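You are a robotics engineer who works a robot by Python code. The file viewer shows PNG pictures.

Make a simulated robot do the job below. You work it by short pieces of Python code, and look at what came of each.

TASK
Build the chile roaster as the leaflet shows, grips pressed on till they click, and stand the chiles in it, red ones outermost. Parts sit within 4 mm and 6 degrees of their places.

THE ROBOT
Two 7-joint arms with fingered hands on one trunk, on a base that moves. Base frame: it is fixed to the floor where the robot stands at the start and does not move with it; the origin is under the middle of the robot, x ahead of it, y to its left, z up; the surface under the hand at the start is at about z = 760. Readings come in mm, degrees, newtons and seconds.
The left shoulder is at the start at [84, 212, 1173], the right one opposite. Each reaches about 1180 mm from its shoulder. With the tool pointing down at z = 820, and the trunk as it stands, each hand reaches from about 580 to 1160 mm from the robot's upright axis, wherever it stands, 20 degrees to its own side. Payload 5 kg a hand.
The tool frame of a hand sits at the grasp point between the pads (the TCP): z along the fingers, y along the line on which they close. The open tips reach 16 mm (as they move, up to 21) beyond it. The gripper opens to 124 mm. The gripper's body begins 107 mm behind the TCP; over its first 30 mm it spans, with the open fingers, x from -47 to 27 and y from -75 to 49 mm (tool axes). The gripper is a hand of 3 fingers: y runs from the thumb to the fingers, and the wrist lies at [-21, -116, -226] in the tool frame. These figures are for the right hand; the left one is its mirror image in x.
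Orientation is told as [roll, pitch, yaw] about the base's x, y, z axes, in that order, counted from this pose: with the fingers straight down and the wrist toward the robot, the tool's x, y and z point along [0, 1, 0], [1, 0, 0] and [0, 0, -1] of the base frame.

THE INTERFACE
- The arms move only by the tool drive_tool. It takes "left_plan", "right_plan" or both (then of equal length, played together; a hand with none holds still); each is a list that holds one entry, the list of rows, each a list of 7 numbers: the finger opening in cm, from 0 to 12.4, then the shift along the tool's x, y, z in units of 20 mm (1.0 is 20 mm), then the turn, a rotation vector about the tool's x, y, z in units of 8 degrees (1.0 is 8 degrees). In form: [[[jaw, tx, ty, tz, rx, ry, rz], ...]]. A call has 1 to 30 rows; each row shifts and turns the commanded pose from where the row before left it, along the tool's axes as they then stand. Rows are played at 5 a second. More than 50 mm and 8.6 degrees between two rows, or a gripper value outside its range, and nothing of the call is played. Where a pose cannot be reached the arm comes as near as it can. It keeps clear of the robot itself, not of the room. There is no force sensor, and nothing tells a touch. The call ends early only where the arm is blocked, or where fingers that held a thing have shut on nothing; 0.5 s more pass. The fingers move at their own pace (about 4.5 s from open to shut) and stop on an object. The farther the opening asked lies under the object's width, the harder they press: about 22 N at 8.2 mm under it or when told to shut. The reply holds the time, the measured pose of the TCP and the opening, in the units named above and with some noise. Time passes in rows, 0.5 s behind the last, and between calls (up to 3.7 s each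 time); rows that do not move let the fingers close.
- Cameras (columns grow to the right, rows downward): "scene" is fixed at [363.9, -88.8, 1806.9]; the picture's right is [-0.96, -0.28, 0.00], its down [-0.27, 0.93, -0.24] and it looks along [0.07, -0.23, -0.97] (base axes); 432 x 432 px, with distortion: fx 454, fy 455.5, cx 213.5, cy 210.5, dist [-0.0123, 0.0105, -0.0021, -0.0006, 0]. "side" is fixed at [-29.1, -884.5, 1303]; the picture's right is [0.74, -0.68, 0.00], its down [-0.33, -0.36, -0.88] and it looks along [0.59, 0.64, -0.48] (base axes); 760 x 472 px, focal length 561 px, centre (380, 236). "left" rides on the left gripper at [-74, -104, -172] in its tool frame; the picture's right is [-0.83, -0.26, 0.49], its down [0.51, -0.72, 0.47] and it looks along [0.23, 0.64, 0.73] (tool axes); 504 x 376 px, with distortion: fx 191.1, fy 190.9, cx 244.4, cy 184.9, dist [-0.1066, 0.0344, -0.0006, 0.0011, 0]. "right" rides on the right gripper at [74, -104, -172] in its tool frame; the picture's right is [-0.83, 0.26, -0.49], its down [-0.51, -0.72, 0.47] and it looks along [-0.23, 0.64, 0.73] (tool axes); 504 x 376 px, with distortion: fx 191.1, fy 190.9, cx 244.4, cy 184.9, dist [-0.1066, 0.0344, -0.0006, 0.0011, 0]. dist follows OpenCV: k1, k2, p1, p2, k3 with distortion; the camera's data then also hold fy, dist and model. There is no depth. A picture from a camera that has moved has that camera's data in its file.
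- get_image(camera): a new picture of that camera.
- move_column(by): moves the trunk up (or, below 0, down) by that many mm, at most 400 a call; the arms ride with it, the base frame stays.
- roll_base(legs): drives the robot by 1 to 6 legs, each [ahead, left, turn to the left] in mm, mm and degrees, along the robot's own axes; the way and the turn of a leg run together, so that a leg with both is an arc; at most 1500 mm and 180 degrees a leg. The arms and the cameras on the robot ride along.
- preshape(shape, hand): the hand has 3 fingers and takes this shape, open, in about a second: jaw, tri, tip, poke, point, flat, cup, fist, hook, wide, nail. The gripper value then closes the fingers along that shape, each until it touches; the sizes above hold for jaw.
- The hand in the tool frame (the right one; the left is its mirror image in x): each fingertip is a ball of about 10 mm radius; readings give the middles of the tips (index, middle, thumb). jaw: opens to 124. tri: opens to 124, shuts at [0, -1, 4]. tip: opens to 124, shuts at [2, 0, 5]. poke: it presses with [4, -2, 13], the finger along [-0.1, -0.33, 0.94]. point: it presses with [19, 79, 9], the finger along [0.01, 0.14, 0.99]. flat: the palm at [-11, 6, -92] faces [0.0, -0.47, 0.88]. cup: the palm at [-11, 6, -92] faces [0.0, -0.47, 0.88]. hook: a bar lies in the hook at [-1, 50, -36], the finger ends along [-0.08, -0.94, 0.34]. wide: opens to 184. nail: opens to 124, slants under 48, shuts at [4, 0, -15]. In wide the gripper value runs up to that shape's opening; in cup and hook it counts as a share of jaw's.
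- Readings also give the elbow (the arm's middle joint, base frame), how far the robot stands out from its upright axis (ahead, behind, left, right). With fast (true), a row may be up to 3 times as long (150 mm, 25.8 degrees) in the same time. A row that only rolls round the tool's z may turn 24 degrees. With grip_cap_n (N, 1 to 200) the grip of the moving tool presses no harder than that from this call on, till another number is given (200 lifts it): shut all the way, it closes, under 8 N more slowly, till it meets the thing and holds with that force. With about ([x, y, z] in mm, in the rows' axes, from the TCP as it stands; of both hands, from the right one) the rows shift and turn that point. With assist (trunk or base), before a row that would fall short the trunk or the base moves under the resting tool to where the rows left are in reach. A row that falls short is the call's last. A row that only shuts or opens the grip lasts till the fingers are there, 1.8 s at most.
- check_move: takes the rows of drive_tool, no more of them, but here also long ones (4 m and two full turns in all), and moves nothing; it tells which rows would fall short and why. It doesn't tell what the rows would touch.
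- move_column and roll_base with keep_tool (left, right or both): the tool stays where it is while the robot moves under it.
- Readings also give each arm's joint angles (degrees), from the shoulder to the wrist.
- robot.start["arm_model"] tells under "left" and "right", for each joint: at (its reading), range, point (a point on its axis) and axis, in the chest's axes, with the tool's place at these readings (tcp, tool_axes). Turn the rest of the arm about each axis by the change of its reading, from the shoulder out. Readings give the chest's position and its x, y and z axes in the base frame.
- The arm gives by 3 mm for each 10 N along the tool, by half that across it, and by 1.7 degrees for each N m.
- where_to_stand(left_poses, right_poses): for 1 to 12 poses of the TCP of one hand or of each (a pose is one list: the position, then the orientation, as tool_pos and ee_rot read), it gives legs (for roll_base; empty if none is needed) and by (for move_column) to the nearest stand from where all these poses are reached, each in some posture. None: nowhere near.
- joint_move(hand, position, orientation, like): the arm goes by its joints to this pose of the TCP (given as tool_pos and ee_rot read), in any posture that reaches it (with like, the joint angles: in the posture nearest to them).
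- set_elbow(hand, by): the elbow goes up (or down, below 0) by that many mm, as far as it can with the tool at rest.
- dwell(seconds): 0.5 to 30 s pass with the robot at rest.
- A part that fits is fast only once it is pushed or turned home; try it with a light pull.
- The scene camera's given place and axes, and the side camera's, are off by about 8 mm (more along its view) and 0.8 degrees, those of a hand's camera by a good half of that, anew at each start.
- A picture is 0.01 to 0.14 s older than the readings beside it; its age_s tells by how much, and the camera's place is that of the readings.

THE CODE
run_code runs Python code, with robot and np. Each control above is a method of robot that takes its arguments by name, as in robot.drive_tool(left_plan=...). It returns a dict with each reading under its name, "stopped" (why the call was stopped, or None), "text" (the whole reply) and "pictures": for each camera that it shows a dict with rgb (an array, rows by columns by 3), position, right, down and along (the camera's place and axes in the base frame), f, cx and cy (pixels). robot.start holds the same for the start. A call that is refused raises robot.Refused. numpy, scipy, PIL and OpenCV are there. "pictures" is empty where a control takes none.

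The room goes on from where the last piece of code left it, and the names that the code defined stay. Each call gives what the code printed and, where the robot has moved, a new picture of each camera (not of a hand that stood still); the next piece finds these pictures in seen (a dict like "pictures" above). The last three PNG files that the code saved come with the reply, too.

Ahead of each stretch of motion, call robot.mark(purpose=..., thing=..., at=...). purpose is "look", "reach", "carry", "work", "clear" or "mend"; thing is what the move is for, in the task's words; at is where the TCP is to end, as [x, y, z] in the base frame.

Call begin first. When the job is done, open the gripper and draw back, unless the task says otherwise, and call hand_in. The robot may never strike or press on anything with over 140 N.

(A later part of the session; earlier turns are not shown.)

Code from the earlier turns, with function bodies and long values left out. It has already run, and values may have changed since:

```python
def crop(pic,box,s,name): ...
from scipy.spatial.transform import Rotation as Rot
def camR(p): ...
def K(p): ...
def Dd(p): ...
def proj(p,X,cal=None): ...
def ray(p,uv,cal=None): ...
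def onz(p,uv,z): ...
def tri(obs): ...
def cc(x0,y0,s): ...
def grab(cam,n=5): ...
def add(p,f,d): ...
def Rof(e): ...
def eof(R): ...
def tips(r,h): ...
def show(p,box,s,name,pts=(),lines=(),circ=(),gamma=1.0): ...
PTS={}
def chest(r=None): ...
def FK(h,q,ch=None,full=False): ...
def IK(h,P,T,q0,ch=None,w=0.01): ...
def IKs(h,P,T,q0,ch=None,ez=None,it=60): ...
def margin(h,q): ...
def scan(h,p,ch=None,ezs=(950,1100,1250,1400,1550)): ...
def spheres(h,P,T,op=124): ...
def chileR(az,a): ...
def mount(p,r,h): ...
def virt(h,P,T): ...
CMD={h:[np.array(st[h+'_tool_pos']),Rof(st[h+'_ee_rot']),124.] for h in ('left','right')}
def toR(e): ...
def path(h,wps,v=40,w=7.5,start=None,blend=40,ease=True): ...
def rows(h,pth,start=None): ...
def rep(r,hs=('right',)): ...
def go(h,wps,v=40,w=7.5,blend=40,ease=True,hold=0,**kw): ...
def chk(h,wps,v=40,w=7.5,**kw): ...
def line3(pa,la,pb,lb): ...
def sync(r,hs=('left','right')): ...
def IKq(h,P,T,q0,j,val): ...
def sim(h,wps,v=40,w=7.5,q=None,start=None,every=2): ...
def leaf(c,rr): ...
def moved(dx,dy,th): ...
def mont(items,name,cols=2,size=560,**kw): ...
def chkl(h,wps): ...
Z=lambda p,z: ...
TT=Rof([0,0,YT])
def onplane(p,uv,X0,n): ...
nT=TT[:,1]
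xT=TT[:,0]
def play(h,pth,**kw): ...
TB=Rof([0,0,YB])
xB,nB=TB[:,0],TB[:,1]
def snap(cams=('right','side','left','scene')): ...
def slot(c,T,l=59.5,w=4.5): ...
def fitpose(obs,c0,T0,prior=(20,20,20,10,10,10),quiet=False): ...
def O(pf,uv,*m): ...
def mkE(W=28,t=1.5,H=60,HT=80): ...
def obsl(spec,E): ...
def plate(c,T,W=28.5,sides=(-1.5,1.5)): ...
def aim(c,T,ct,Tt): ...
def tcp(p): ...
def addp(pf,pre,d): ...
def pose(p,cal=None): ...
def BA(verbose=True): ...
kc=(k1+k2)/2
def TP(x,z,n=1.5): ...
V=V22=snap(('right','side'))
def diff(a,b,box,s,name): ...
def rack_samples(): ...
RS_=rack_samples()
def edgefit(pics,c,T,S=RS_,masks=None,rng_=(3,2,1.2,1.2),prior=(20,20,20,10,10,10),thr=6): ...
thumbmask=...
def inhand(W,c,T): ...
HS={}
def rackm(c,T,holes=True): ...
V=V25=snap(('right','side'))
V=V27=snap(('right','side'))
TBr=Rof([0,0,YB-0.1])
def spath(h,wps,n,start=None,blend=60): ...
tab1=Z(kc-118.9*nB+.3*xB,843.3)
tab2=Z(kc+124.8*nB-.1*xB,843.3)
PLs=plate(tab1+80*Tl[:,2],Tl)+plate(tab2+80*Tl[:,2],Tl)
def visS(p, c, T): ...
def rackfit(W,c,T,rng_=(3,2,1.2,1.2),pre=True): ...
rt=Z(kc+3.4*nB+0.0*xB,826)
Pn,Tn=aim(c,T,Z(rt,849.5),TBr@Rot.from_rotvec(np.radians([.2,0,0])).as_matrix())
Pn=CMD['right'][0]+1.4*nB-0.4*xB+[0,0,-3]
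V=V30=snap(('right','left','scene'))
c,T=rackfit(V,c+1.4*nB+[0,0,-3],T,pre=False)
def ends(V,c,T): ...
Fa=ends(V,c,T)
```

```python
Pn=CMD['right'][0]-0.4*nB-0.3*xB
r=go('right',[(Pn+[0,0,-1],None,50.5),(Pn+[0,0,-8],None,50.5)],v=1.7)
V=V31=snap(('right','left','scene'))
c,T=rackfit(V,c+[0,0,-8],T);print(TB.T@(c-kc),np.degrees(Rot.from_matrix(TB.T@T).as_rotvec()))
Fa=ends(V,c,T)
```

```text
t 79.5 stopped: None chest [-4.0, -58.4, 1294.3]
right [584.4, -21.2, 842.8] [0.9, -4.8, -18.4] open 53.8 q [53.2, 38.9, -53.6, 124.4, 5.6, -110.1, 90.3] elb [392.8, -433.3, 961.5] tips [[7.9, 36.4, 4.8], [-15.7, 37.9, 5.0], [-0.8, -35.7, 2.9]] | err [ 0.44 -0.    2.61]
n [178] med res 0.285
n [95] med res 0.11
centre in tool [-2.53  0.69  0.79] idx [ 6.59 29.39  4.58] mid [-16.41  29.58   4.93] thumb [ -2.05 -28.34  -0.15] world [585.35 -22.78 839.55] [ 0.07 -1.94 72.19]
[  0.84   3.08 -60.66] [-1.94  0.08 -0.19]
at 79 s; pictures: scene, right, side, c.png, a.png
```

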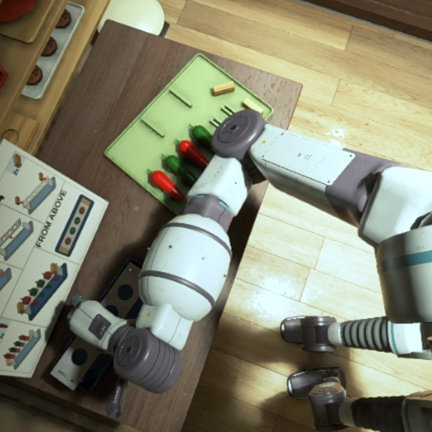

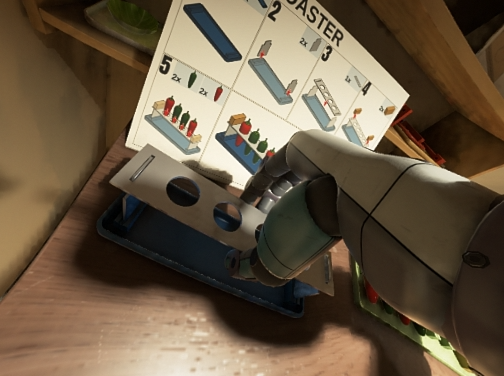

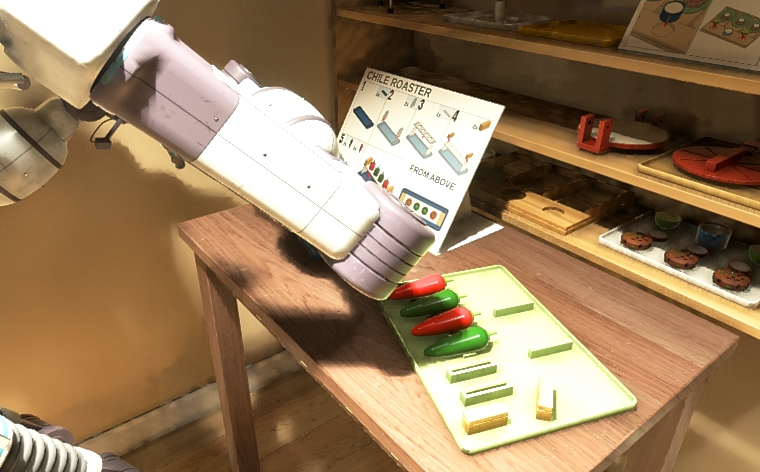

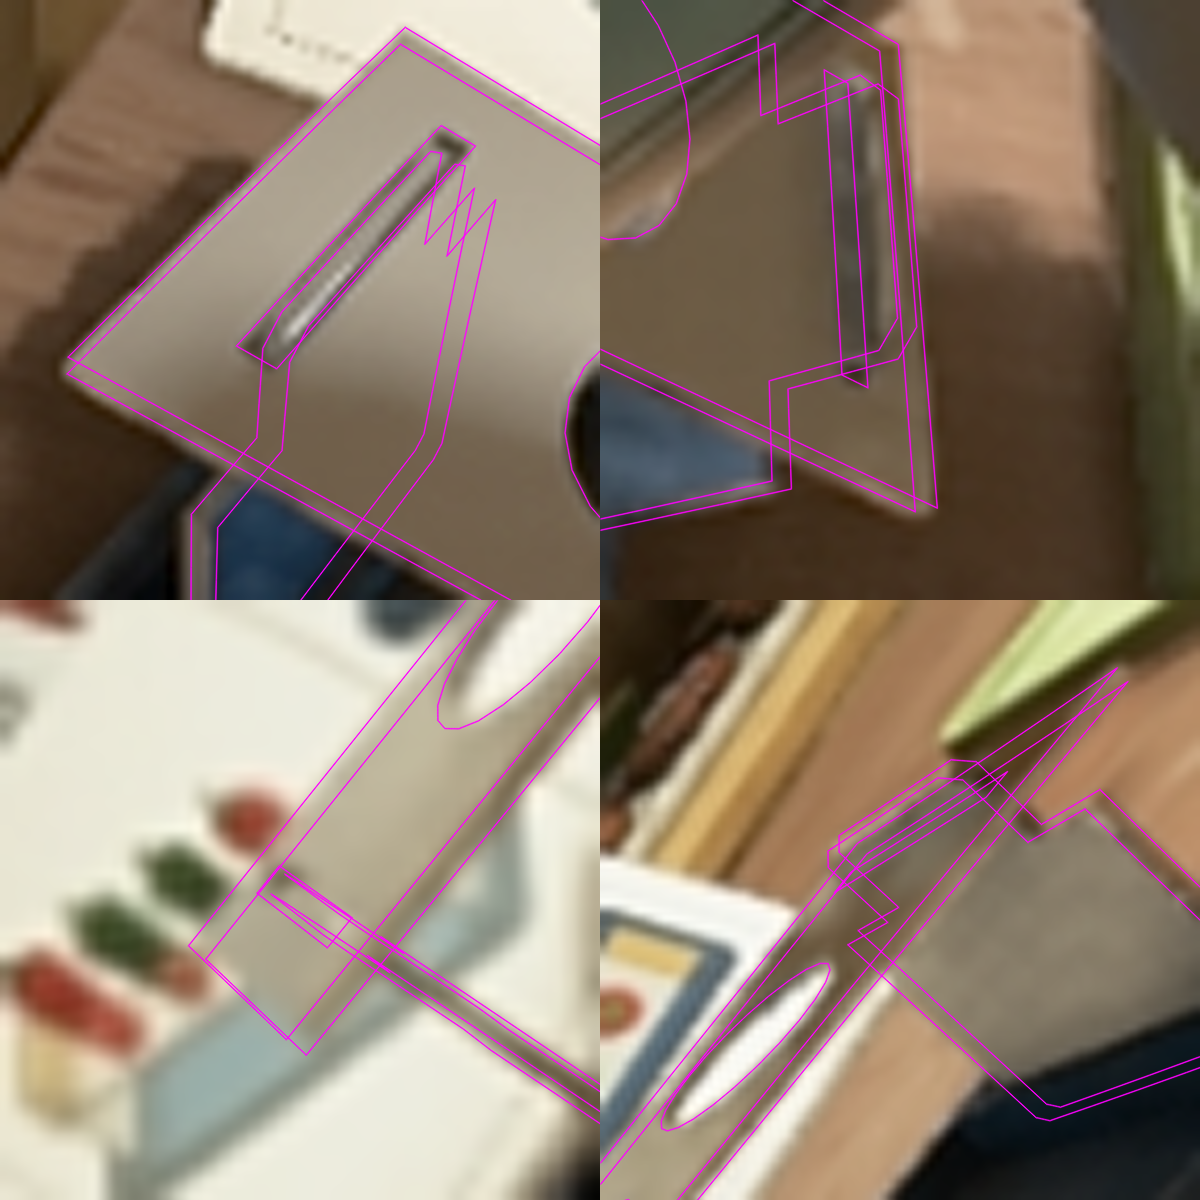

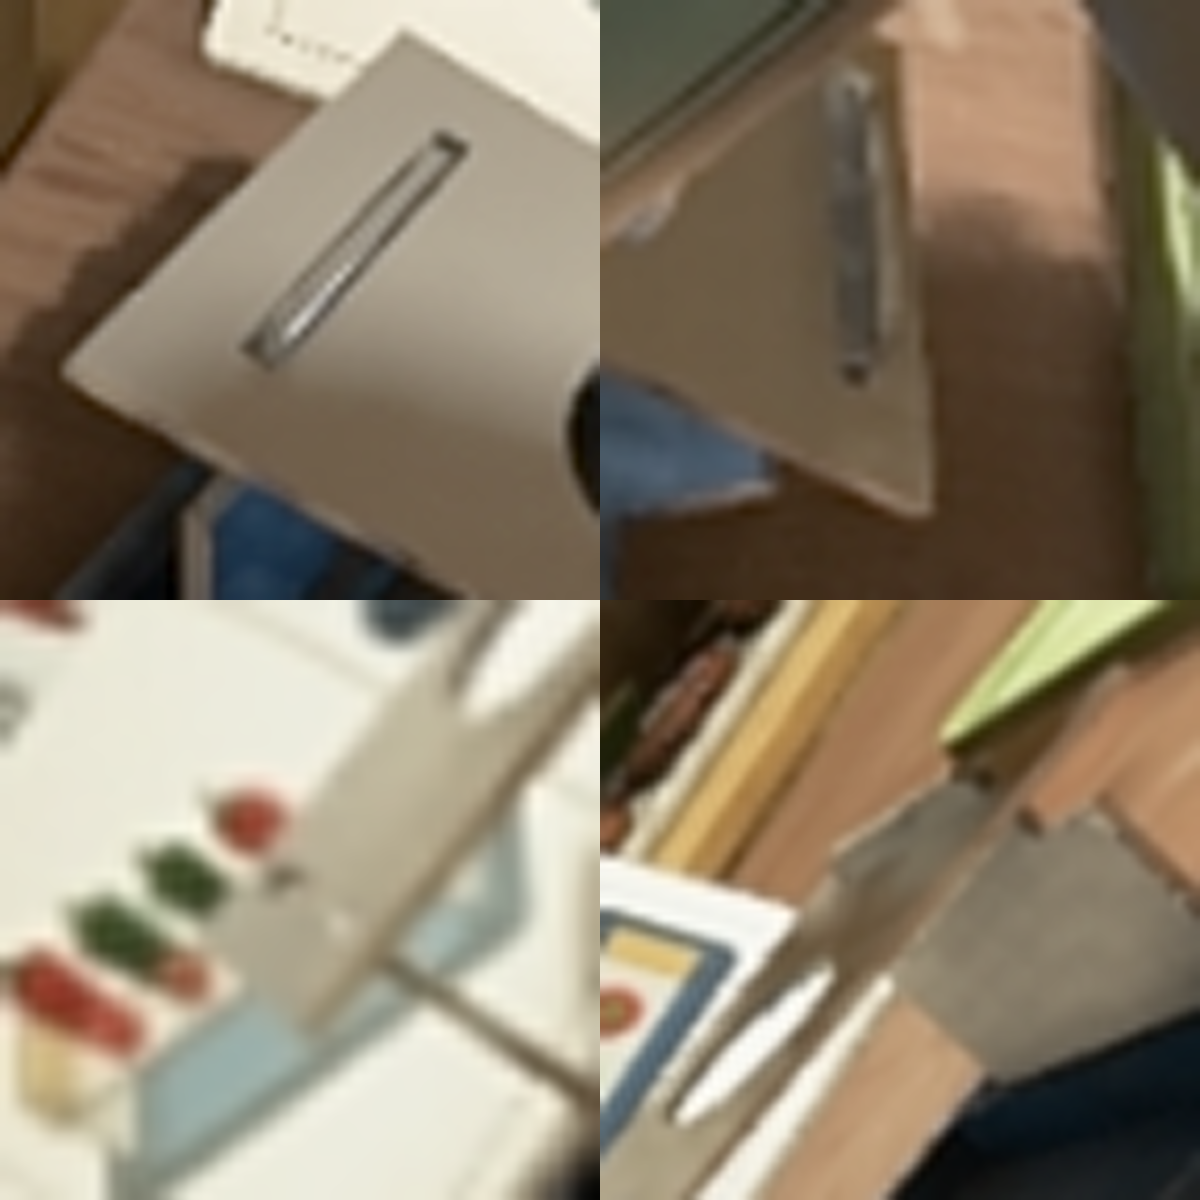

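```python
Pn,Tn=aim(c,T,c-0.9*xB-1.5*nB+[0,0,-5],T@Rot.from_rotvec(np.radians([1.5,0,0])).as_matrix())
P0=CMD['right'][0]
r=go('right',[(P0-0.9*xB-1.0*nB+[0,0,-.5],None,50.5),(Pn,Tn,50.5)],v=1.6)
V=V32=snap(('right','left','scene'))
c,T=rackfit(V,c+[0,0,-5],TBr);print(TB.T@(c-kc),np.degrees(Rot.from_matrix(TB.T@T).as_rotvec()))
Fa=ends(V,c,T)
```

```text
t 80.7 stopped: None chest [-3.9, -58.3, 1294.3]
right [585.8, -23.1, 835.9] [-0.6, -4.7, -18.2] open 53.8 q [53.5, 38.5, -54.1, 123.4, 5.5, -110.7, 89.4] elb [391.6, -429.4, 960.4] tips [[7.9, 36.4, 4.8], [-16.1, 37.0, 4.5], [-0.8, -35.7, 2.9]] | err [ 1.44 -0.21  0.74]
n [178] med res 0.265
n [97] med res 0.1
centre in tool [-2.57  0.76  0.99] idx [ 6.5  29.48  4.83] mid [-16.5   29.59   5.2 ] thumb [ -1.95 -28.27  -0.02] world [587.49 -22.99 834.29] [ 0.26 -0.35 72.06]
[ -1.26   3.55 -55.4 ] [-0.35  0.26 -0.06]
at 81 s; pictures: scene, right, side, c.png, a.png
```

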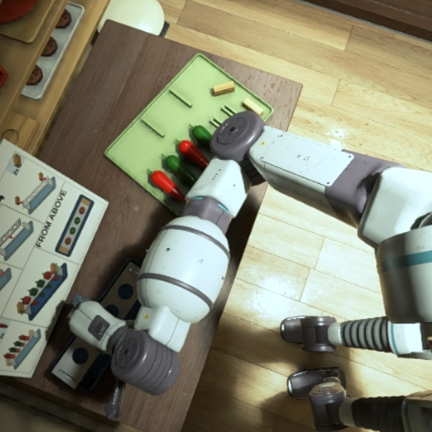

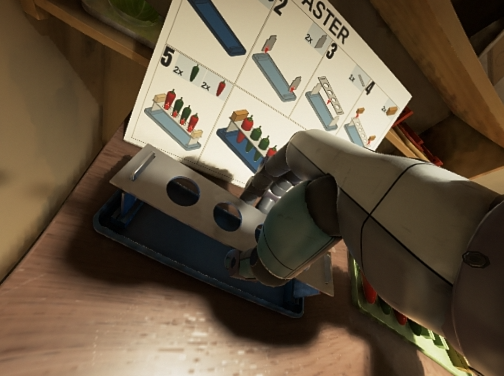

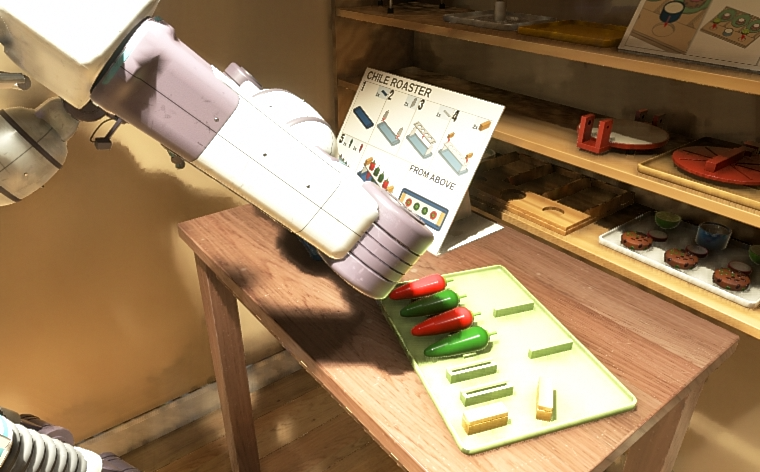

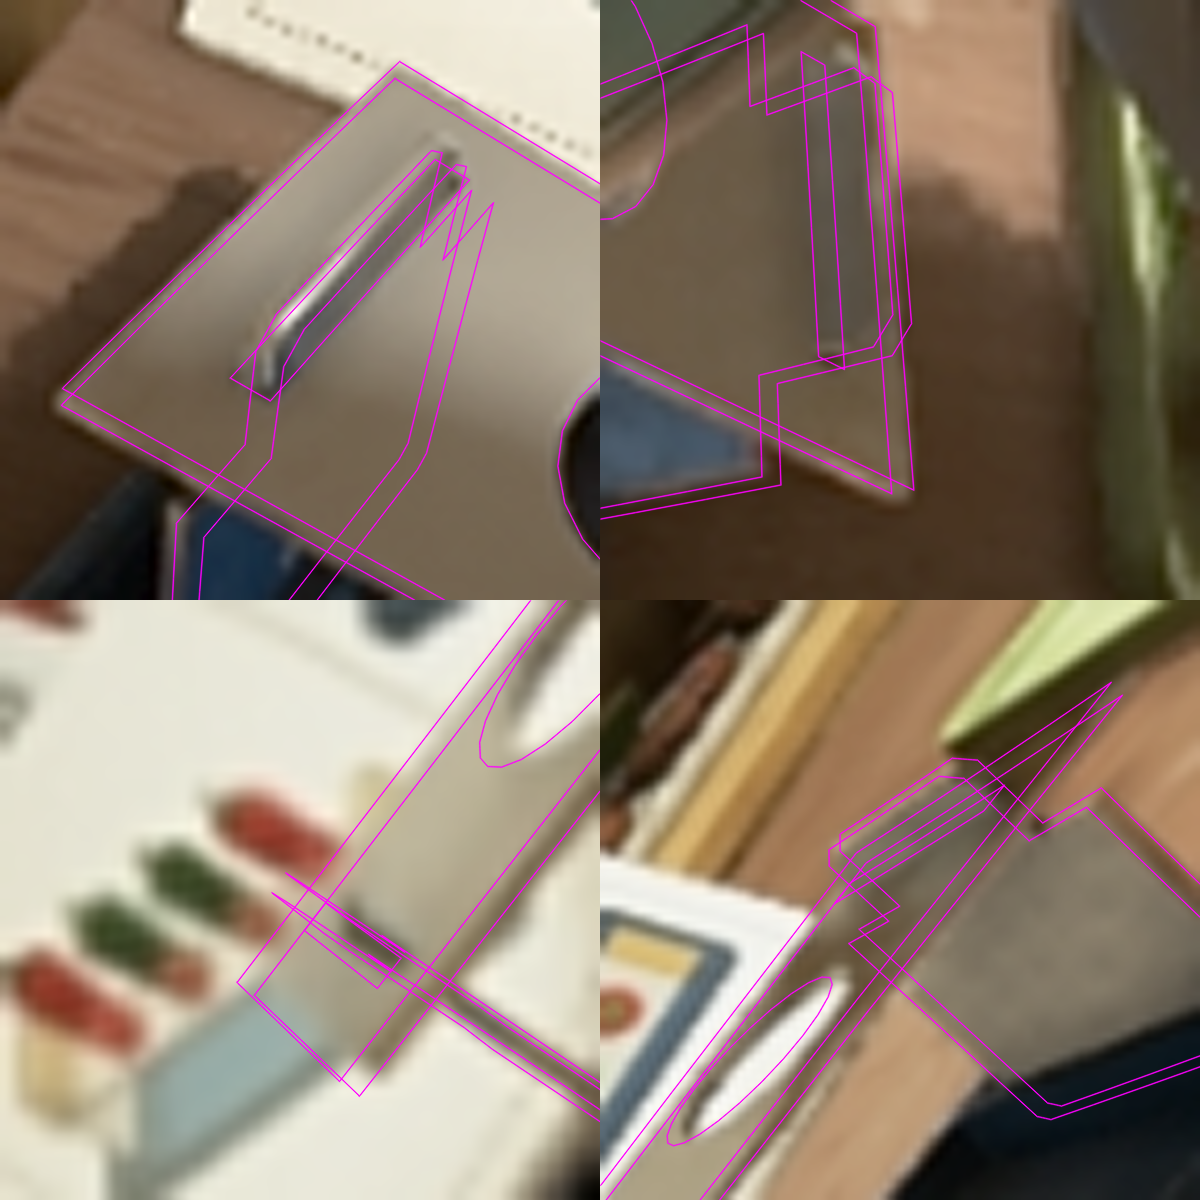

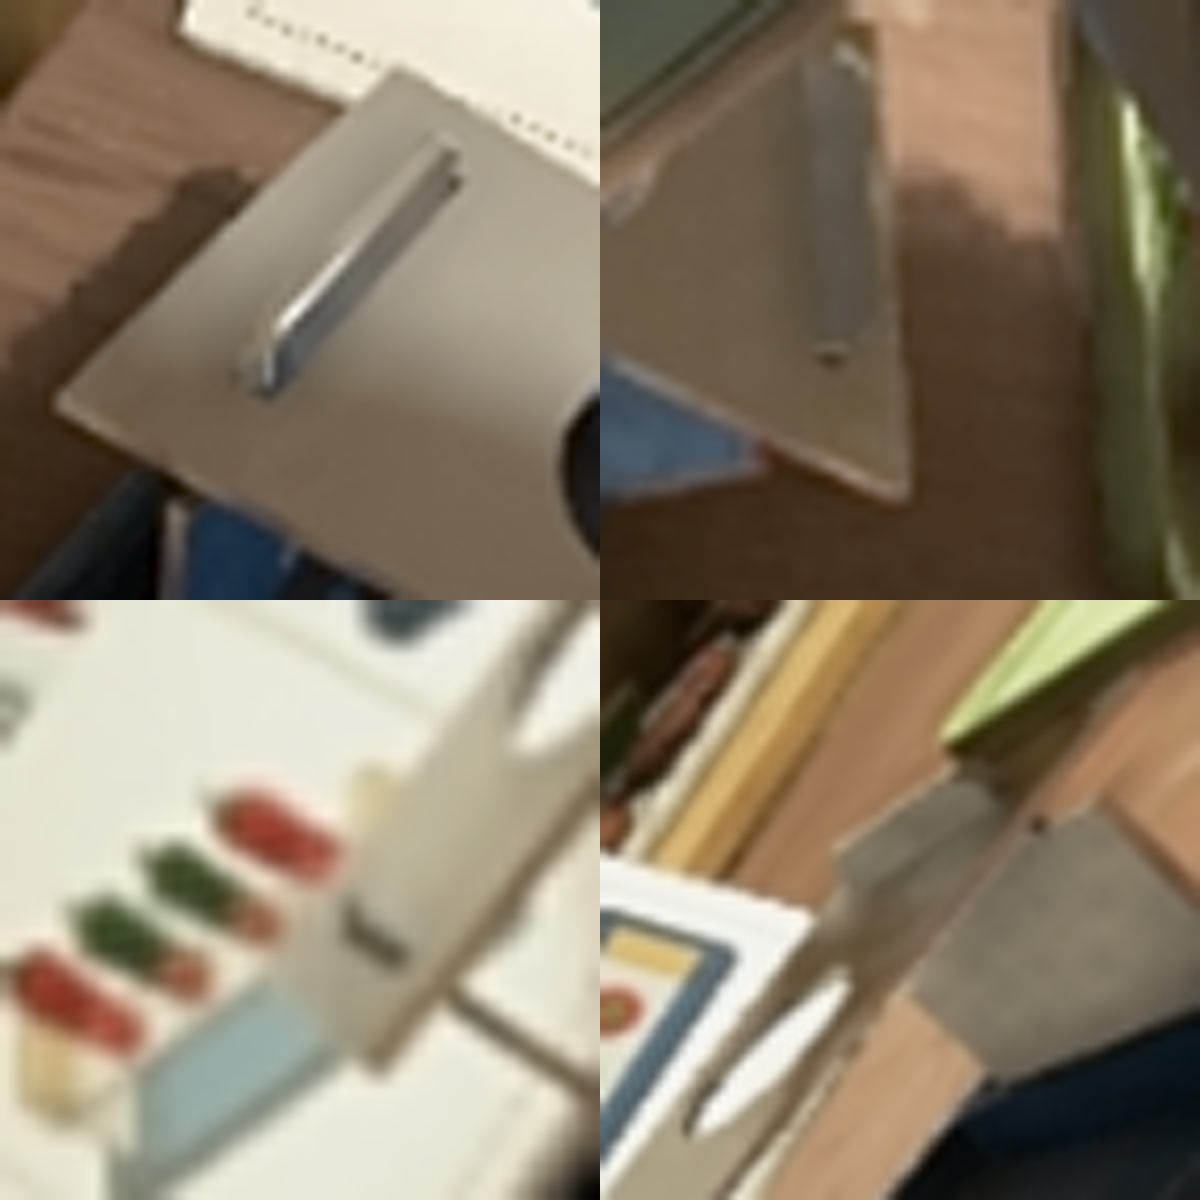

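```python
Pn=CMD['right'][0]+0.5*xB-2.3*nB+[0,0,-8.3]
r=go('right',[(Pn,None,50.5)],v=2.5)
V=V33=snap(('right','left'))
c,T=rackfit(V,c+[0,0,-8]-2*nB,TBr);print(TB.T@(c-kc),np.degrees(Rot.from_matrix(TB.T@T).as_rotvec()))
assert c[2]<828
robot.mark(purpose='clear',thing='rack of the chile roaster',at=[float(x) for x in Z(Pn,870)])
T0=CMD['right'][1]
r=play('right',[(Pn,T0,70)]+path('right',[(Z(Pn,870),None,70)],v=16,start=(Pn,T0,70)))
V=V34=snap(('right','left','scene'))
c,T=rackfit(V,c,T);print(TB.T@(c-kc),np.degrees(Rot.from_matrix(TB.T@T).as_rotvec()))
Fa=ends(V,c,T)
shift=-3.3*xT-0.7*nT
g1=np.mean([PTS['g1'+k] for k in 'abcd'],0)+shift;g2=np.mean([PTS['g2'+k] for k in 'abcd'],0)+shift
print(g1,g2)
for n_ in('g1','g2'):
    a,b,c_,d=[PTS[n_+k] for k in 'abcd'];v=(c_+d-a-b)/2;print(np.linalg.norm(v),np.linalg.norm((a+d-b-c_)/2),np.degrees(np.arctan2(v[1],v[0])))
_=chkl('right',[(Z(kc-150*nB,890),[0,0,10],22),(Z(g1,850),TT,22),(Z(g1,784),None,22),(Z(g1,880),None,22),(Z(tab2,890),TB,22),(Z(tab2,840),TB,22)])
```

```text
t 82.0 stopped: None chest [-4.1, -57.9, 1295.0]
right [584.3, -25.1, 829.4] [-0.6, -4.7, -18.2] open 53.5 q [52.8, 38.6, -54.3, 123.2, 4.9, -110.1, 89.7] elb [388.0, -432.5, 957.2] tips [[7.9, 36.4, 4.8], [-16.5, 38.2, 5.2], [-0.8, -35.7, 2.9]] | err [ 1.13 -0.18  2.54]
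n [171] med res 0.305
n [88] med res 0.1
centre in tool [-2.53  1.05  0.89] idx [ 6.53 29.76  4.76] mid [-16.47  29.9    5.07] thumb [ -1.99 -27.98  -0.13] world [585.63 -25.93 825.71] [ 0.26 -0.15 72.14]
[ -0.39   0.18 -46.82] [-0.15  0.26 -0.14]
t 84.6 stopped: None chest [-4.4, -57.7, 1293.1]
right [583.9, -23.7, 872.0] [-0.6, -4.7, -18.2] open 69.0 q [55.4, 38.5, -52.5, 126.1, 7.5, -114.5, 88.2] elb [402.2, -423.8, 966.3] tips [[8.3, 45.4, 4.9], [-16.4, 45.5, 4.4], [-0.8, -45.6, 2.7]] | err [0.73 1.22 2.  ]
n [184] med res 0.305
n [98] med res 0.105
centre in tool [-1.67 -2.72 41.39] idx [ 6.07 26.06 45.74] mid [-16.93  25.91  45.47] thumb [ -1.6  -31.73  40.11] world [584.38 -26.05 829.18] [ 0.89  1.21 71.4 ]
[  0.75  -0.32 -50.29] [1.2  0.89 0.61]
[ 409.56 -608.86  785.94] [ 493.48 -639.59  785.88]
52.78961772775158 17.38155665283912 -24.34071407417322
53.09104133377358 16.911352150477608 31.962100715883
every row is in reach
right fingertips at the last pose, as now bent (base frame): [[631.0, 138.0, 837.0], [654.0, 131.0, 837.0], [610.0, 49.0, 838.0]]
at 85 s; pictures: scene, right, side, c.png, a.png
```

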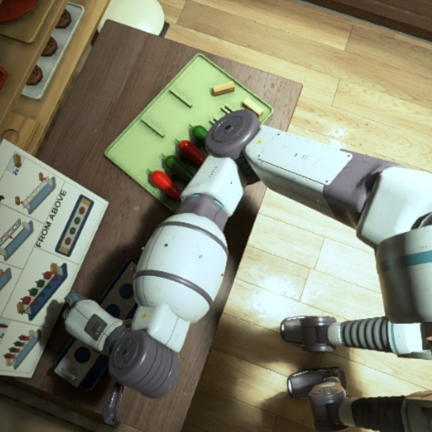

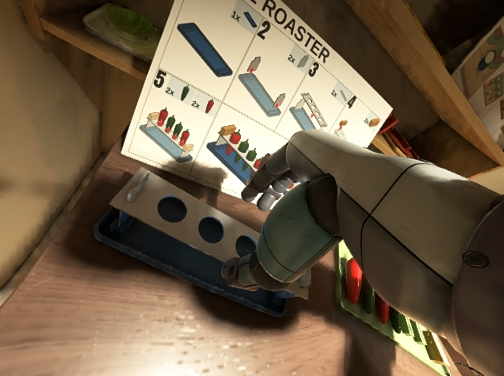

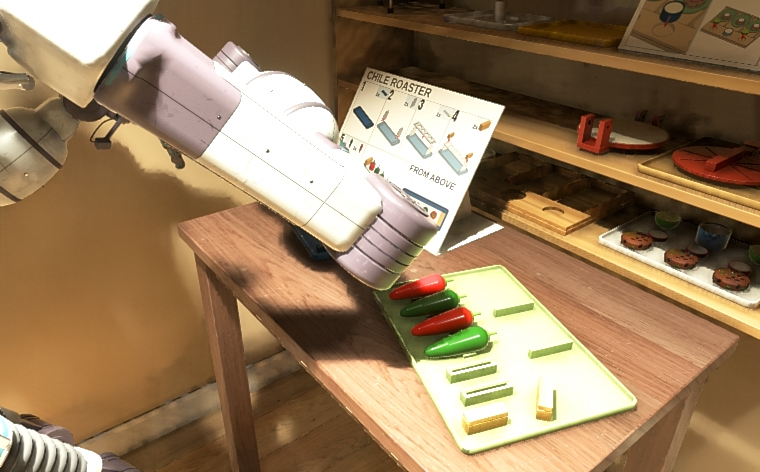

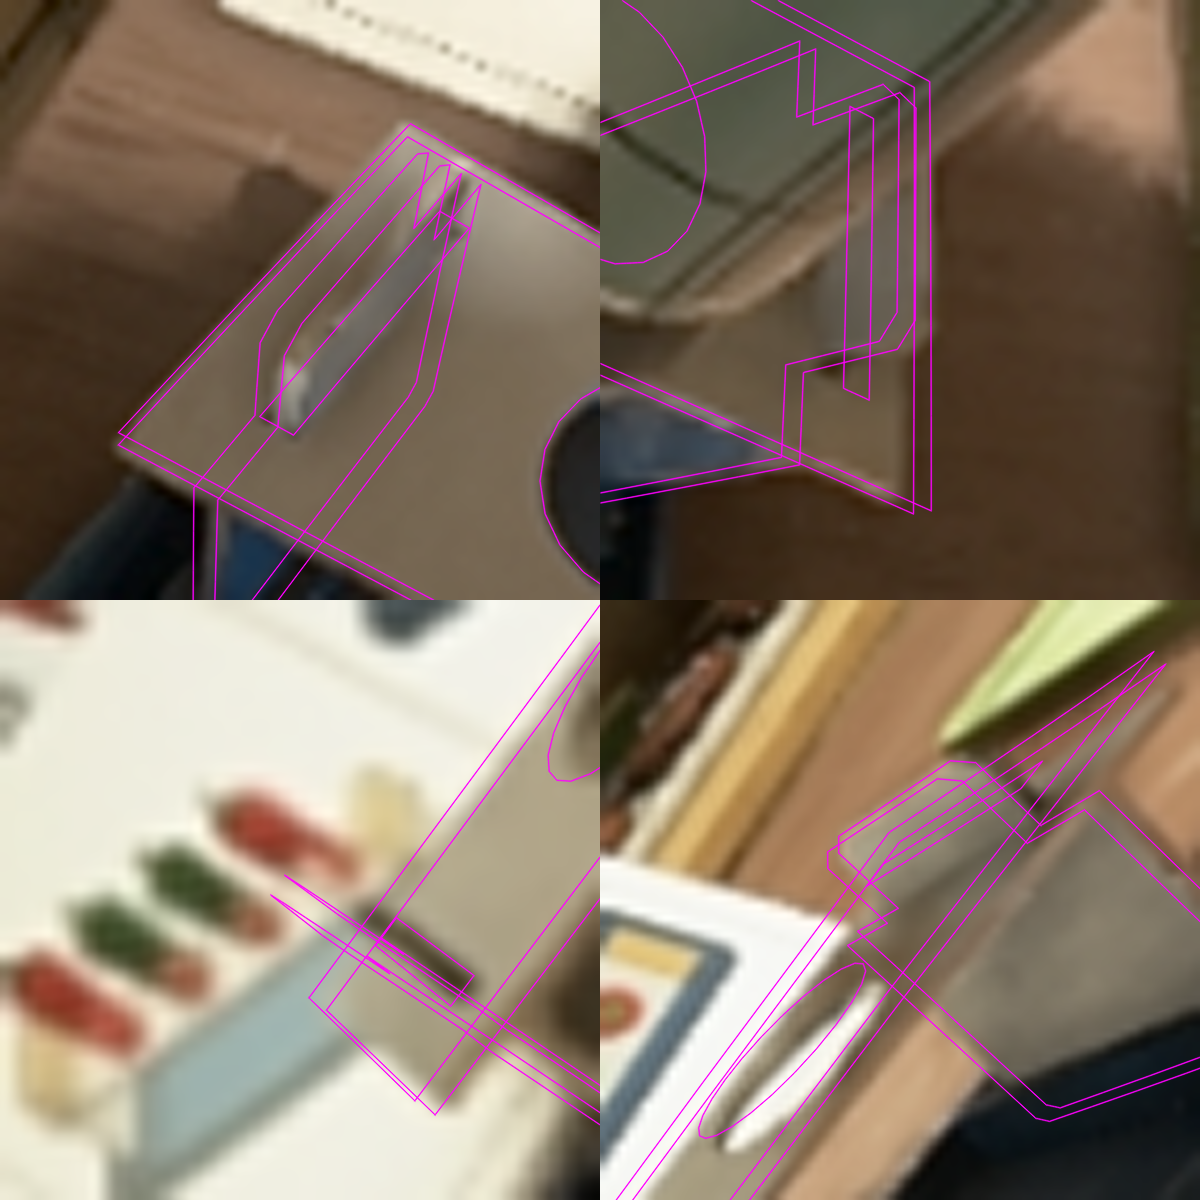

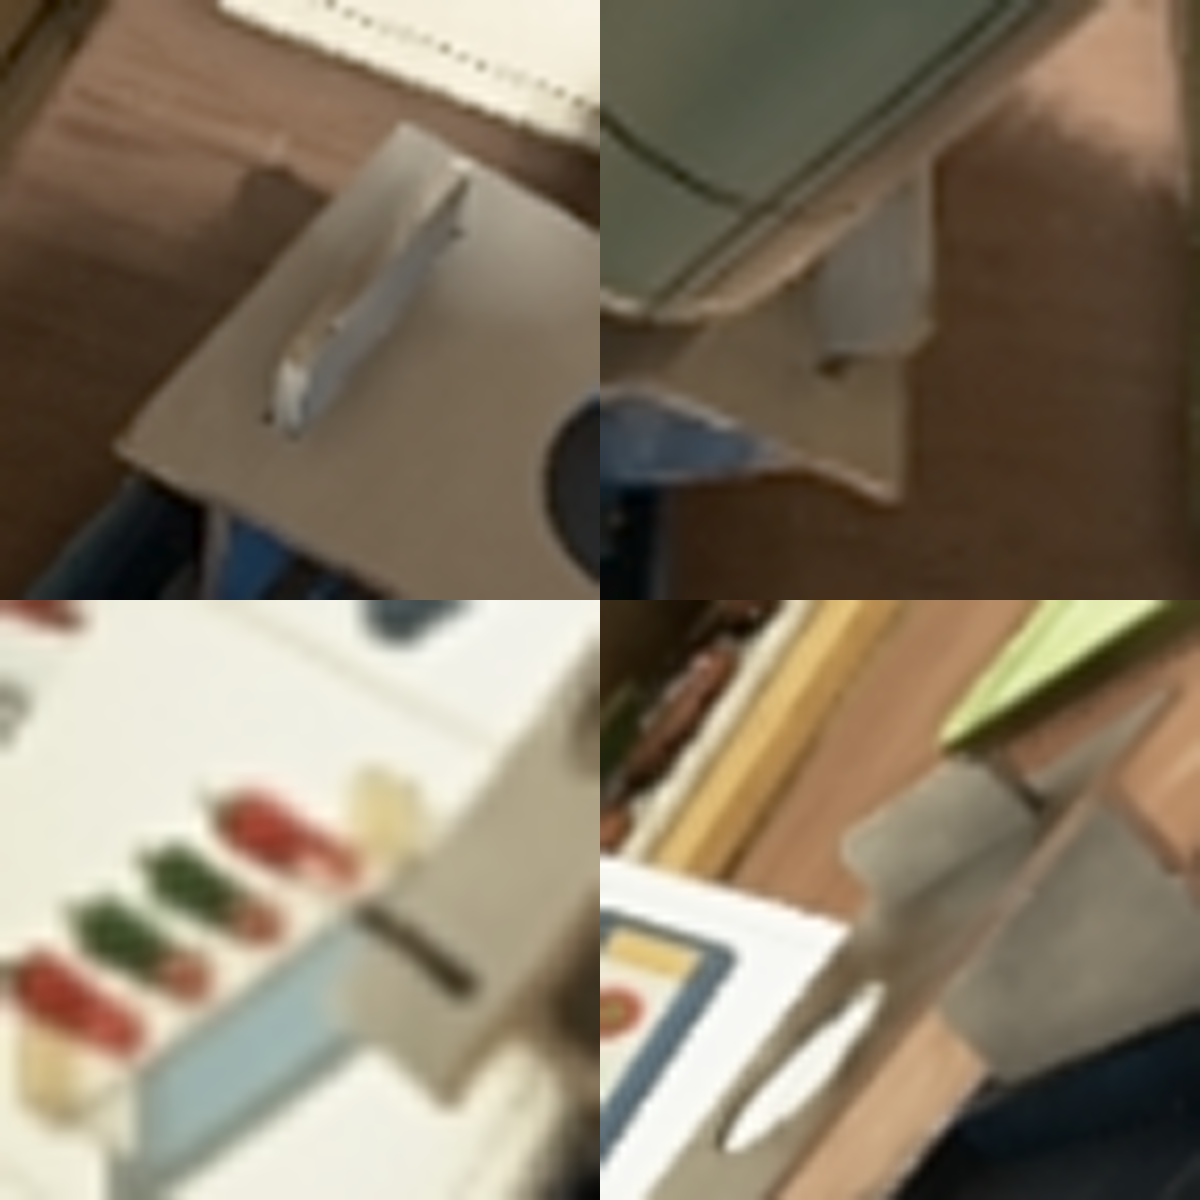

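```python
G=Z(g1+1.5*xT,783.5)
wp=[(Z(kc-130*nB,885),[0,0,3],23),(Z(G+30*nT,850),TT,23),(Z(G,808),None,23)]
q=sim('right',wp,v=[40,44,20])
```

```text
0 [578. -43. 872.] [  54.   42.  -51.  129.   10. -112.   87.] e 0.0 elb [ 395. -451.  977.]
2 [ 556. -115.  881.] [ 48.  57. -46. 137.  20. -97.  81.] e 0.0 elb [ 359. -561. 1042.]
4 [ 533. -191.  882.] [ 39.  77. -42. 141.  26. -74.  77.] e 0.1 elb [ 312. -656. 1163.]
6 [ 510. -271.  875.] [ 30.  98. -45. 141.  22. -46.  81.] e 0.1 elb [ 278. -688. 1329.]
8 [ 487. -350.  869.] [ 33. 111. -58. 137.   5. -22.  87.] e 0.1 elb [ 247. -679. 1427.]
10 [ 464. -430.  862.] [ 46. 115. -77. 130. -11.  -2.  88.] e 0.1 elb [ 191. -689. 1446.]
12 [ 441. -510.  856.] [ 61. 117. -91. 121. -18.  18.  80.] e 0.0 elb [ 137. -703. 1433.]
14 [ 421. -577.  844.] [ 67. 118. -98. 112. -19.  32.  69.] e 0.0 elb [ 117. -709. 1418.]
16 [ 410. -603.  816.] [  71.  116. -104.  107.  -17.   34.   64.] e 0.0 elb [ 119. -714. 1397.]
17 [ 408. -608.  808.] [  72.  115. -105.  106.  -17.   34.   63.] e 0.1 elb [ 120. -716. 1392.]
at 85 s; pictures: none, as the robot has not moved
```

```python
robot.mark(purpose='reach',thing='grip',at=[float(x) for x in G])
CMD['right'][2]=23
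_=chk('right',wp,v=[40,44,20])
r=go('right',wp,v=[40,44,20])
V=V35=snap()
def box(c,T,l=53,w=17.5,h=22):
    """c: centre of the top face"""
    a=slot(c,T,l,w)[0];b=slot(c+h*T[:,2],T,l,w)[0];return [a,b]+[[a[i],b[i]] for i in range(4)]
Tg2_=Rof([0,0,122])
_=mont([(V['right'],(g1+g2)/2,70,.8),(V['side'],(g1+g2)/2,60,.8)],'a.png',2,780,lines=box(g1,TT)+box(g2,Tg2_),circ=[(X,10) for X in tips(r,'right')])
tab1=Z(kc-121.3*nB+.0*xB,843.3);tab2=Z(kc+122.3*nB-.3*xB,843.3)
PLs=plate(tab1+80*TB[:,2],TB)+plate(tab2+80*TB[:,2],TB);rt=Z(kc+.3*nB-.3*xB,825.8)
_=mont([(V['left'],tab1,36,.9),(V['side'],tab1,26,.9),(V['scene'],tab1,20,.9),(V['left'],tab2,24,.9),(V['side'],tab2,26,.9),(V['scene'],tab2,20,.9)],'b.png',3,520,lines=rackm(rt,TB)+PLs)
```

```text
18 rows: every row is in reach
right fingertips at the last pose, as now bent (base frame): [[420.0, -563.0, 803.0], [442.0, -573.0, 803.0], [390.0, -650.0, 804.0]]
t 88.6 stopped: None chest [-4.6, -57.9, 1293.5]
right [407.9, -607.4, 808.0] [0.2, -0.2, 65.5] open 21.5 q [66.1, 114.6, -102.2, 106.1, -10.4, 33.4, 57.8] elb [135.5, -710.9, 1402.5] tips [[7.8, 21.9, 5.2], [-16.2, 21.8, 5.2], [-0.1, -21.7, 4.5]] | err [-0.29  0.84  0.  ]
at 89 s; pictures: scene, right, side, a.png, b.png
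```

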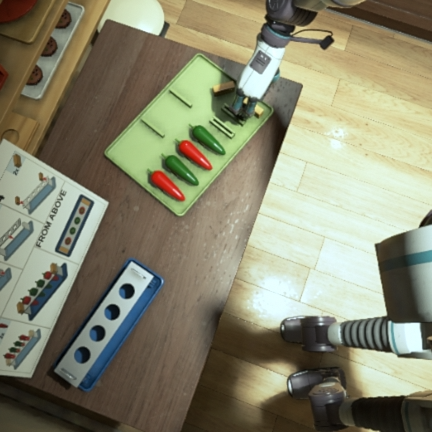

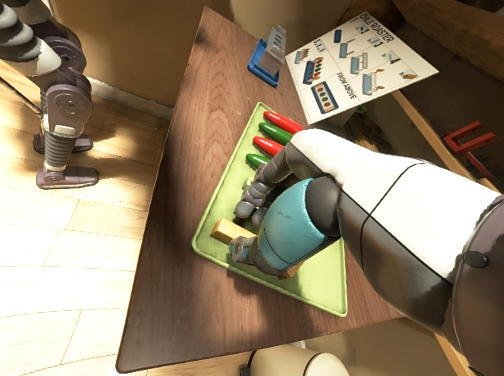

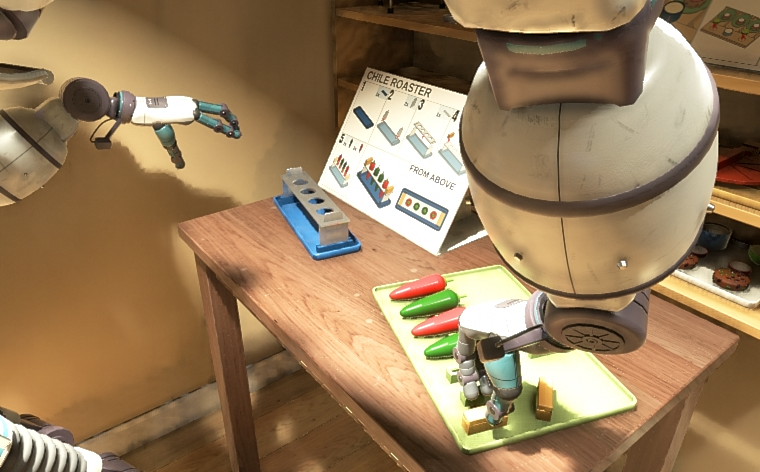

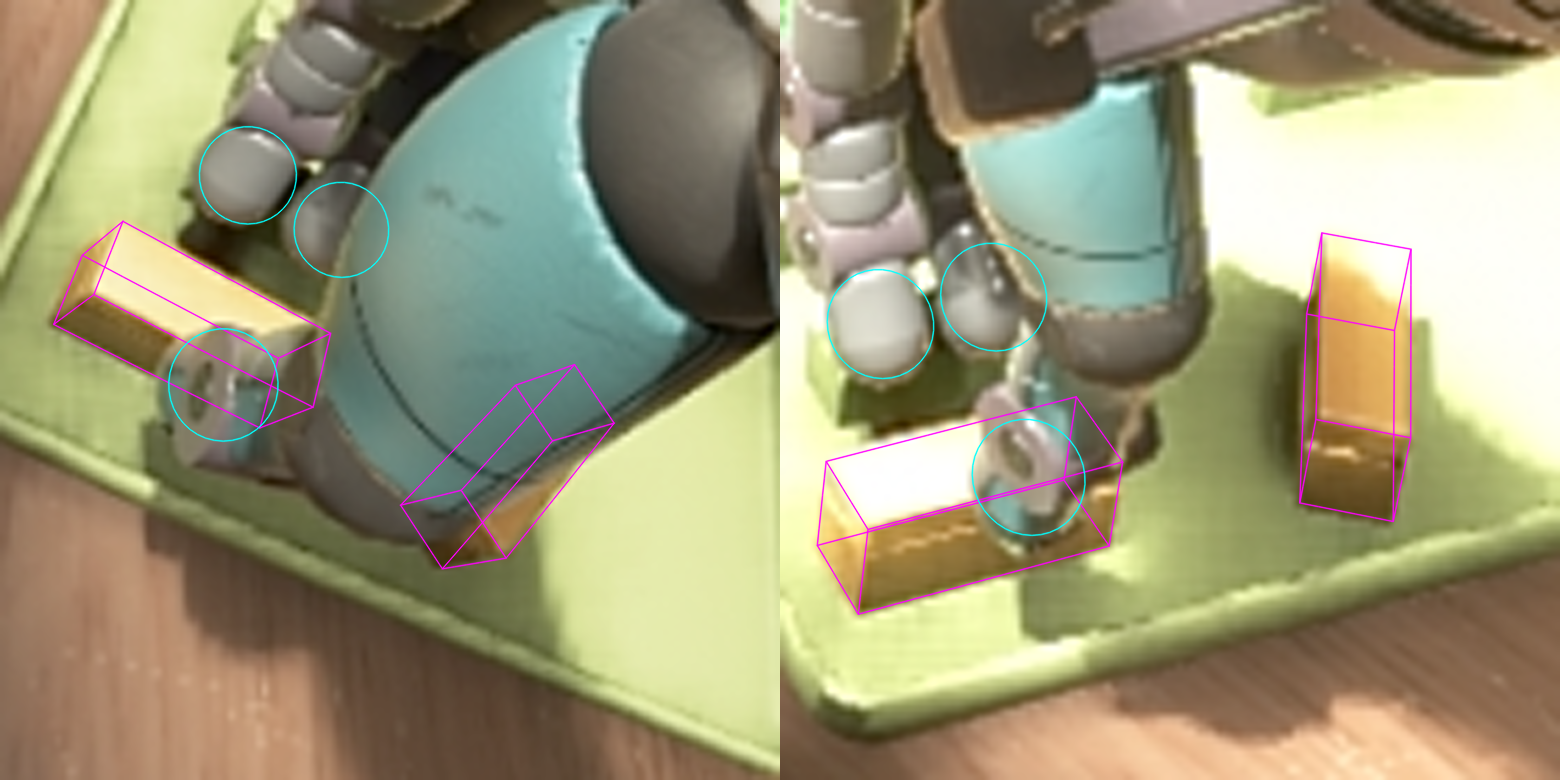

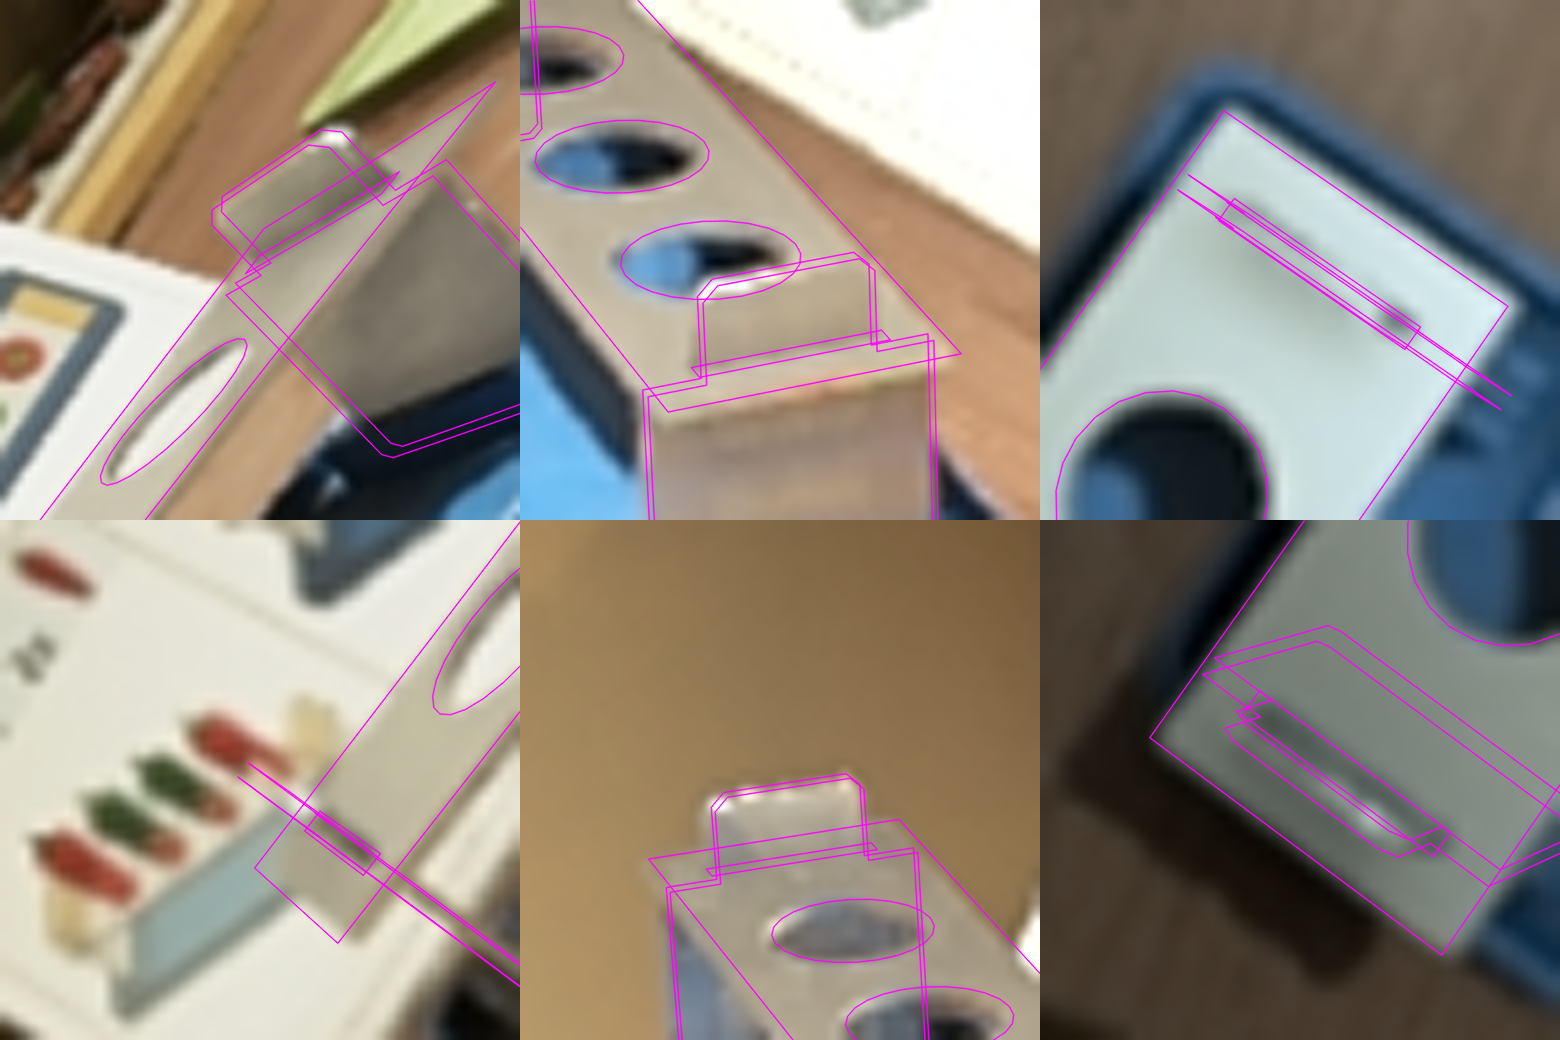

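```python
pth=path('right',[(G,None,23)],v=8)+[(G,TT,0),(G,TT,0)]
r=play('right',pth,grip_cap_n=200)
V36=snap(('right','side'))
assert 10<r['right_opening']<19
robot.mark(purpose='carry',thing='grip',at=[float(x) for x in Z(tab2+1.5*xB,845.3)])
H=Z(tab2+1.5*xB,869.5)
r=go('right',[(Z(G+2*nT,815),None,0),(Z(G+110*nT,880),None,0),(Z(tab1,897),TB,0),(Z(H-20*nB,890),TB,0),(H,None,0)],v=[18,40,46,46,16])
V=V37=snap()
gc=Z(tab2,872)
it=[(V['right'],Z(tab2+8*xB,852),34,.8),(V['side'],Z(tab2,855),26,.9),(V['left'],Z(tab2,855),22,.8),(V36['right'],g1+8*xT+[0,0,-14],34,.8)]
_=mont(it,'c.png',2,600,lines=box(gc,TB)+PLs+box(g1,TT));F=mont(it[:3],'a.png',2,750)
```

```text
t 91.0 stopped: None chest [-4.4, -56.8, 1294.0]
right [408.2, -607.5, 785.0] [0.0, -0.4, 65.4] open 14.0 q [67.6, 112.4, -105.1, 104.4, -8.5, 32.5, 55.0] elb [146.8, -716.7, 1382.7] tips [[8.6, 15.1, 4.9], [-15.6, 14.3, 4.3], [0.2, -16.8, 3.0]] | err [0.01 0.74 1.5 ]
t 96.4 stopped: None chest [-3.6, -57.7, 1293.9]
right [620.1, 92.5, 871.2] [-0.3, -0.4, 72.1] open 12.8 q [-46.4, 146.7, 35.7, 109.1, 50.6, -12.0, 55.3] elb [544.8, -337.0, 1405.5] tips [[7.2, 15.0, 4.8], [-15.6, 14.3, 4.3], [0.2, -16.8, 3.0]] | err [-1.75  1.79  1.7 ]
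at 96 s; pictures: scene, right, side, c.png, a.png
```

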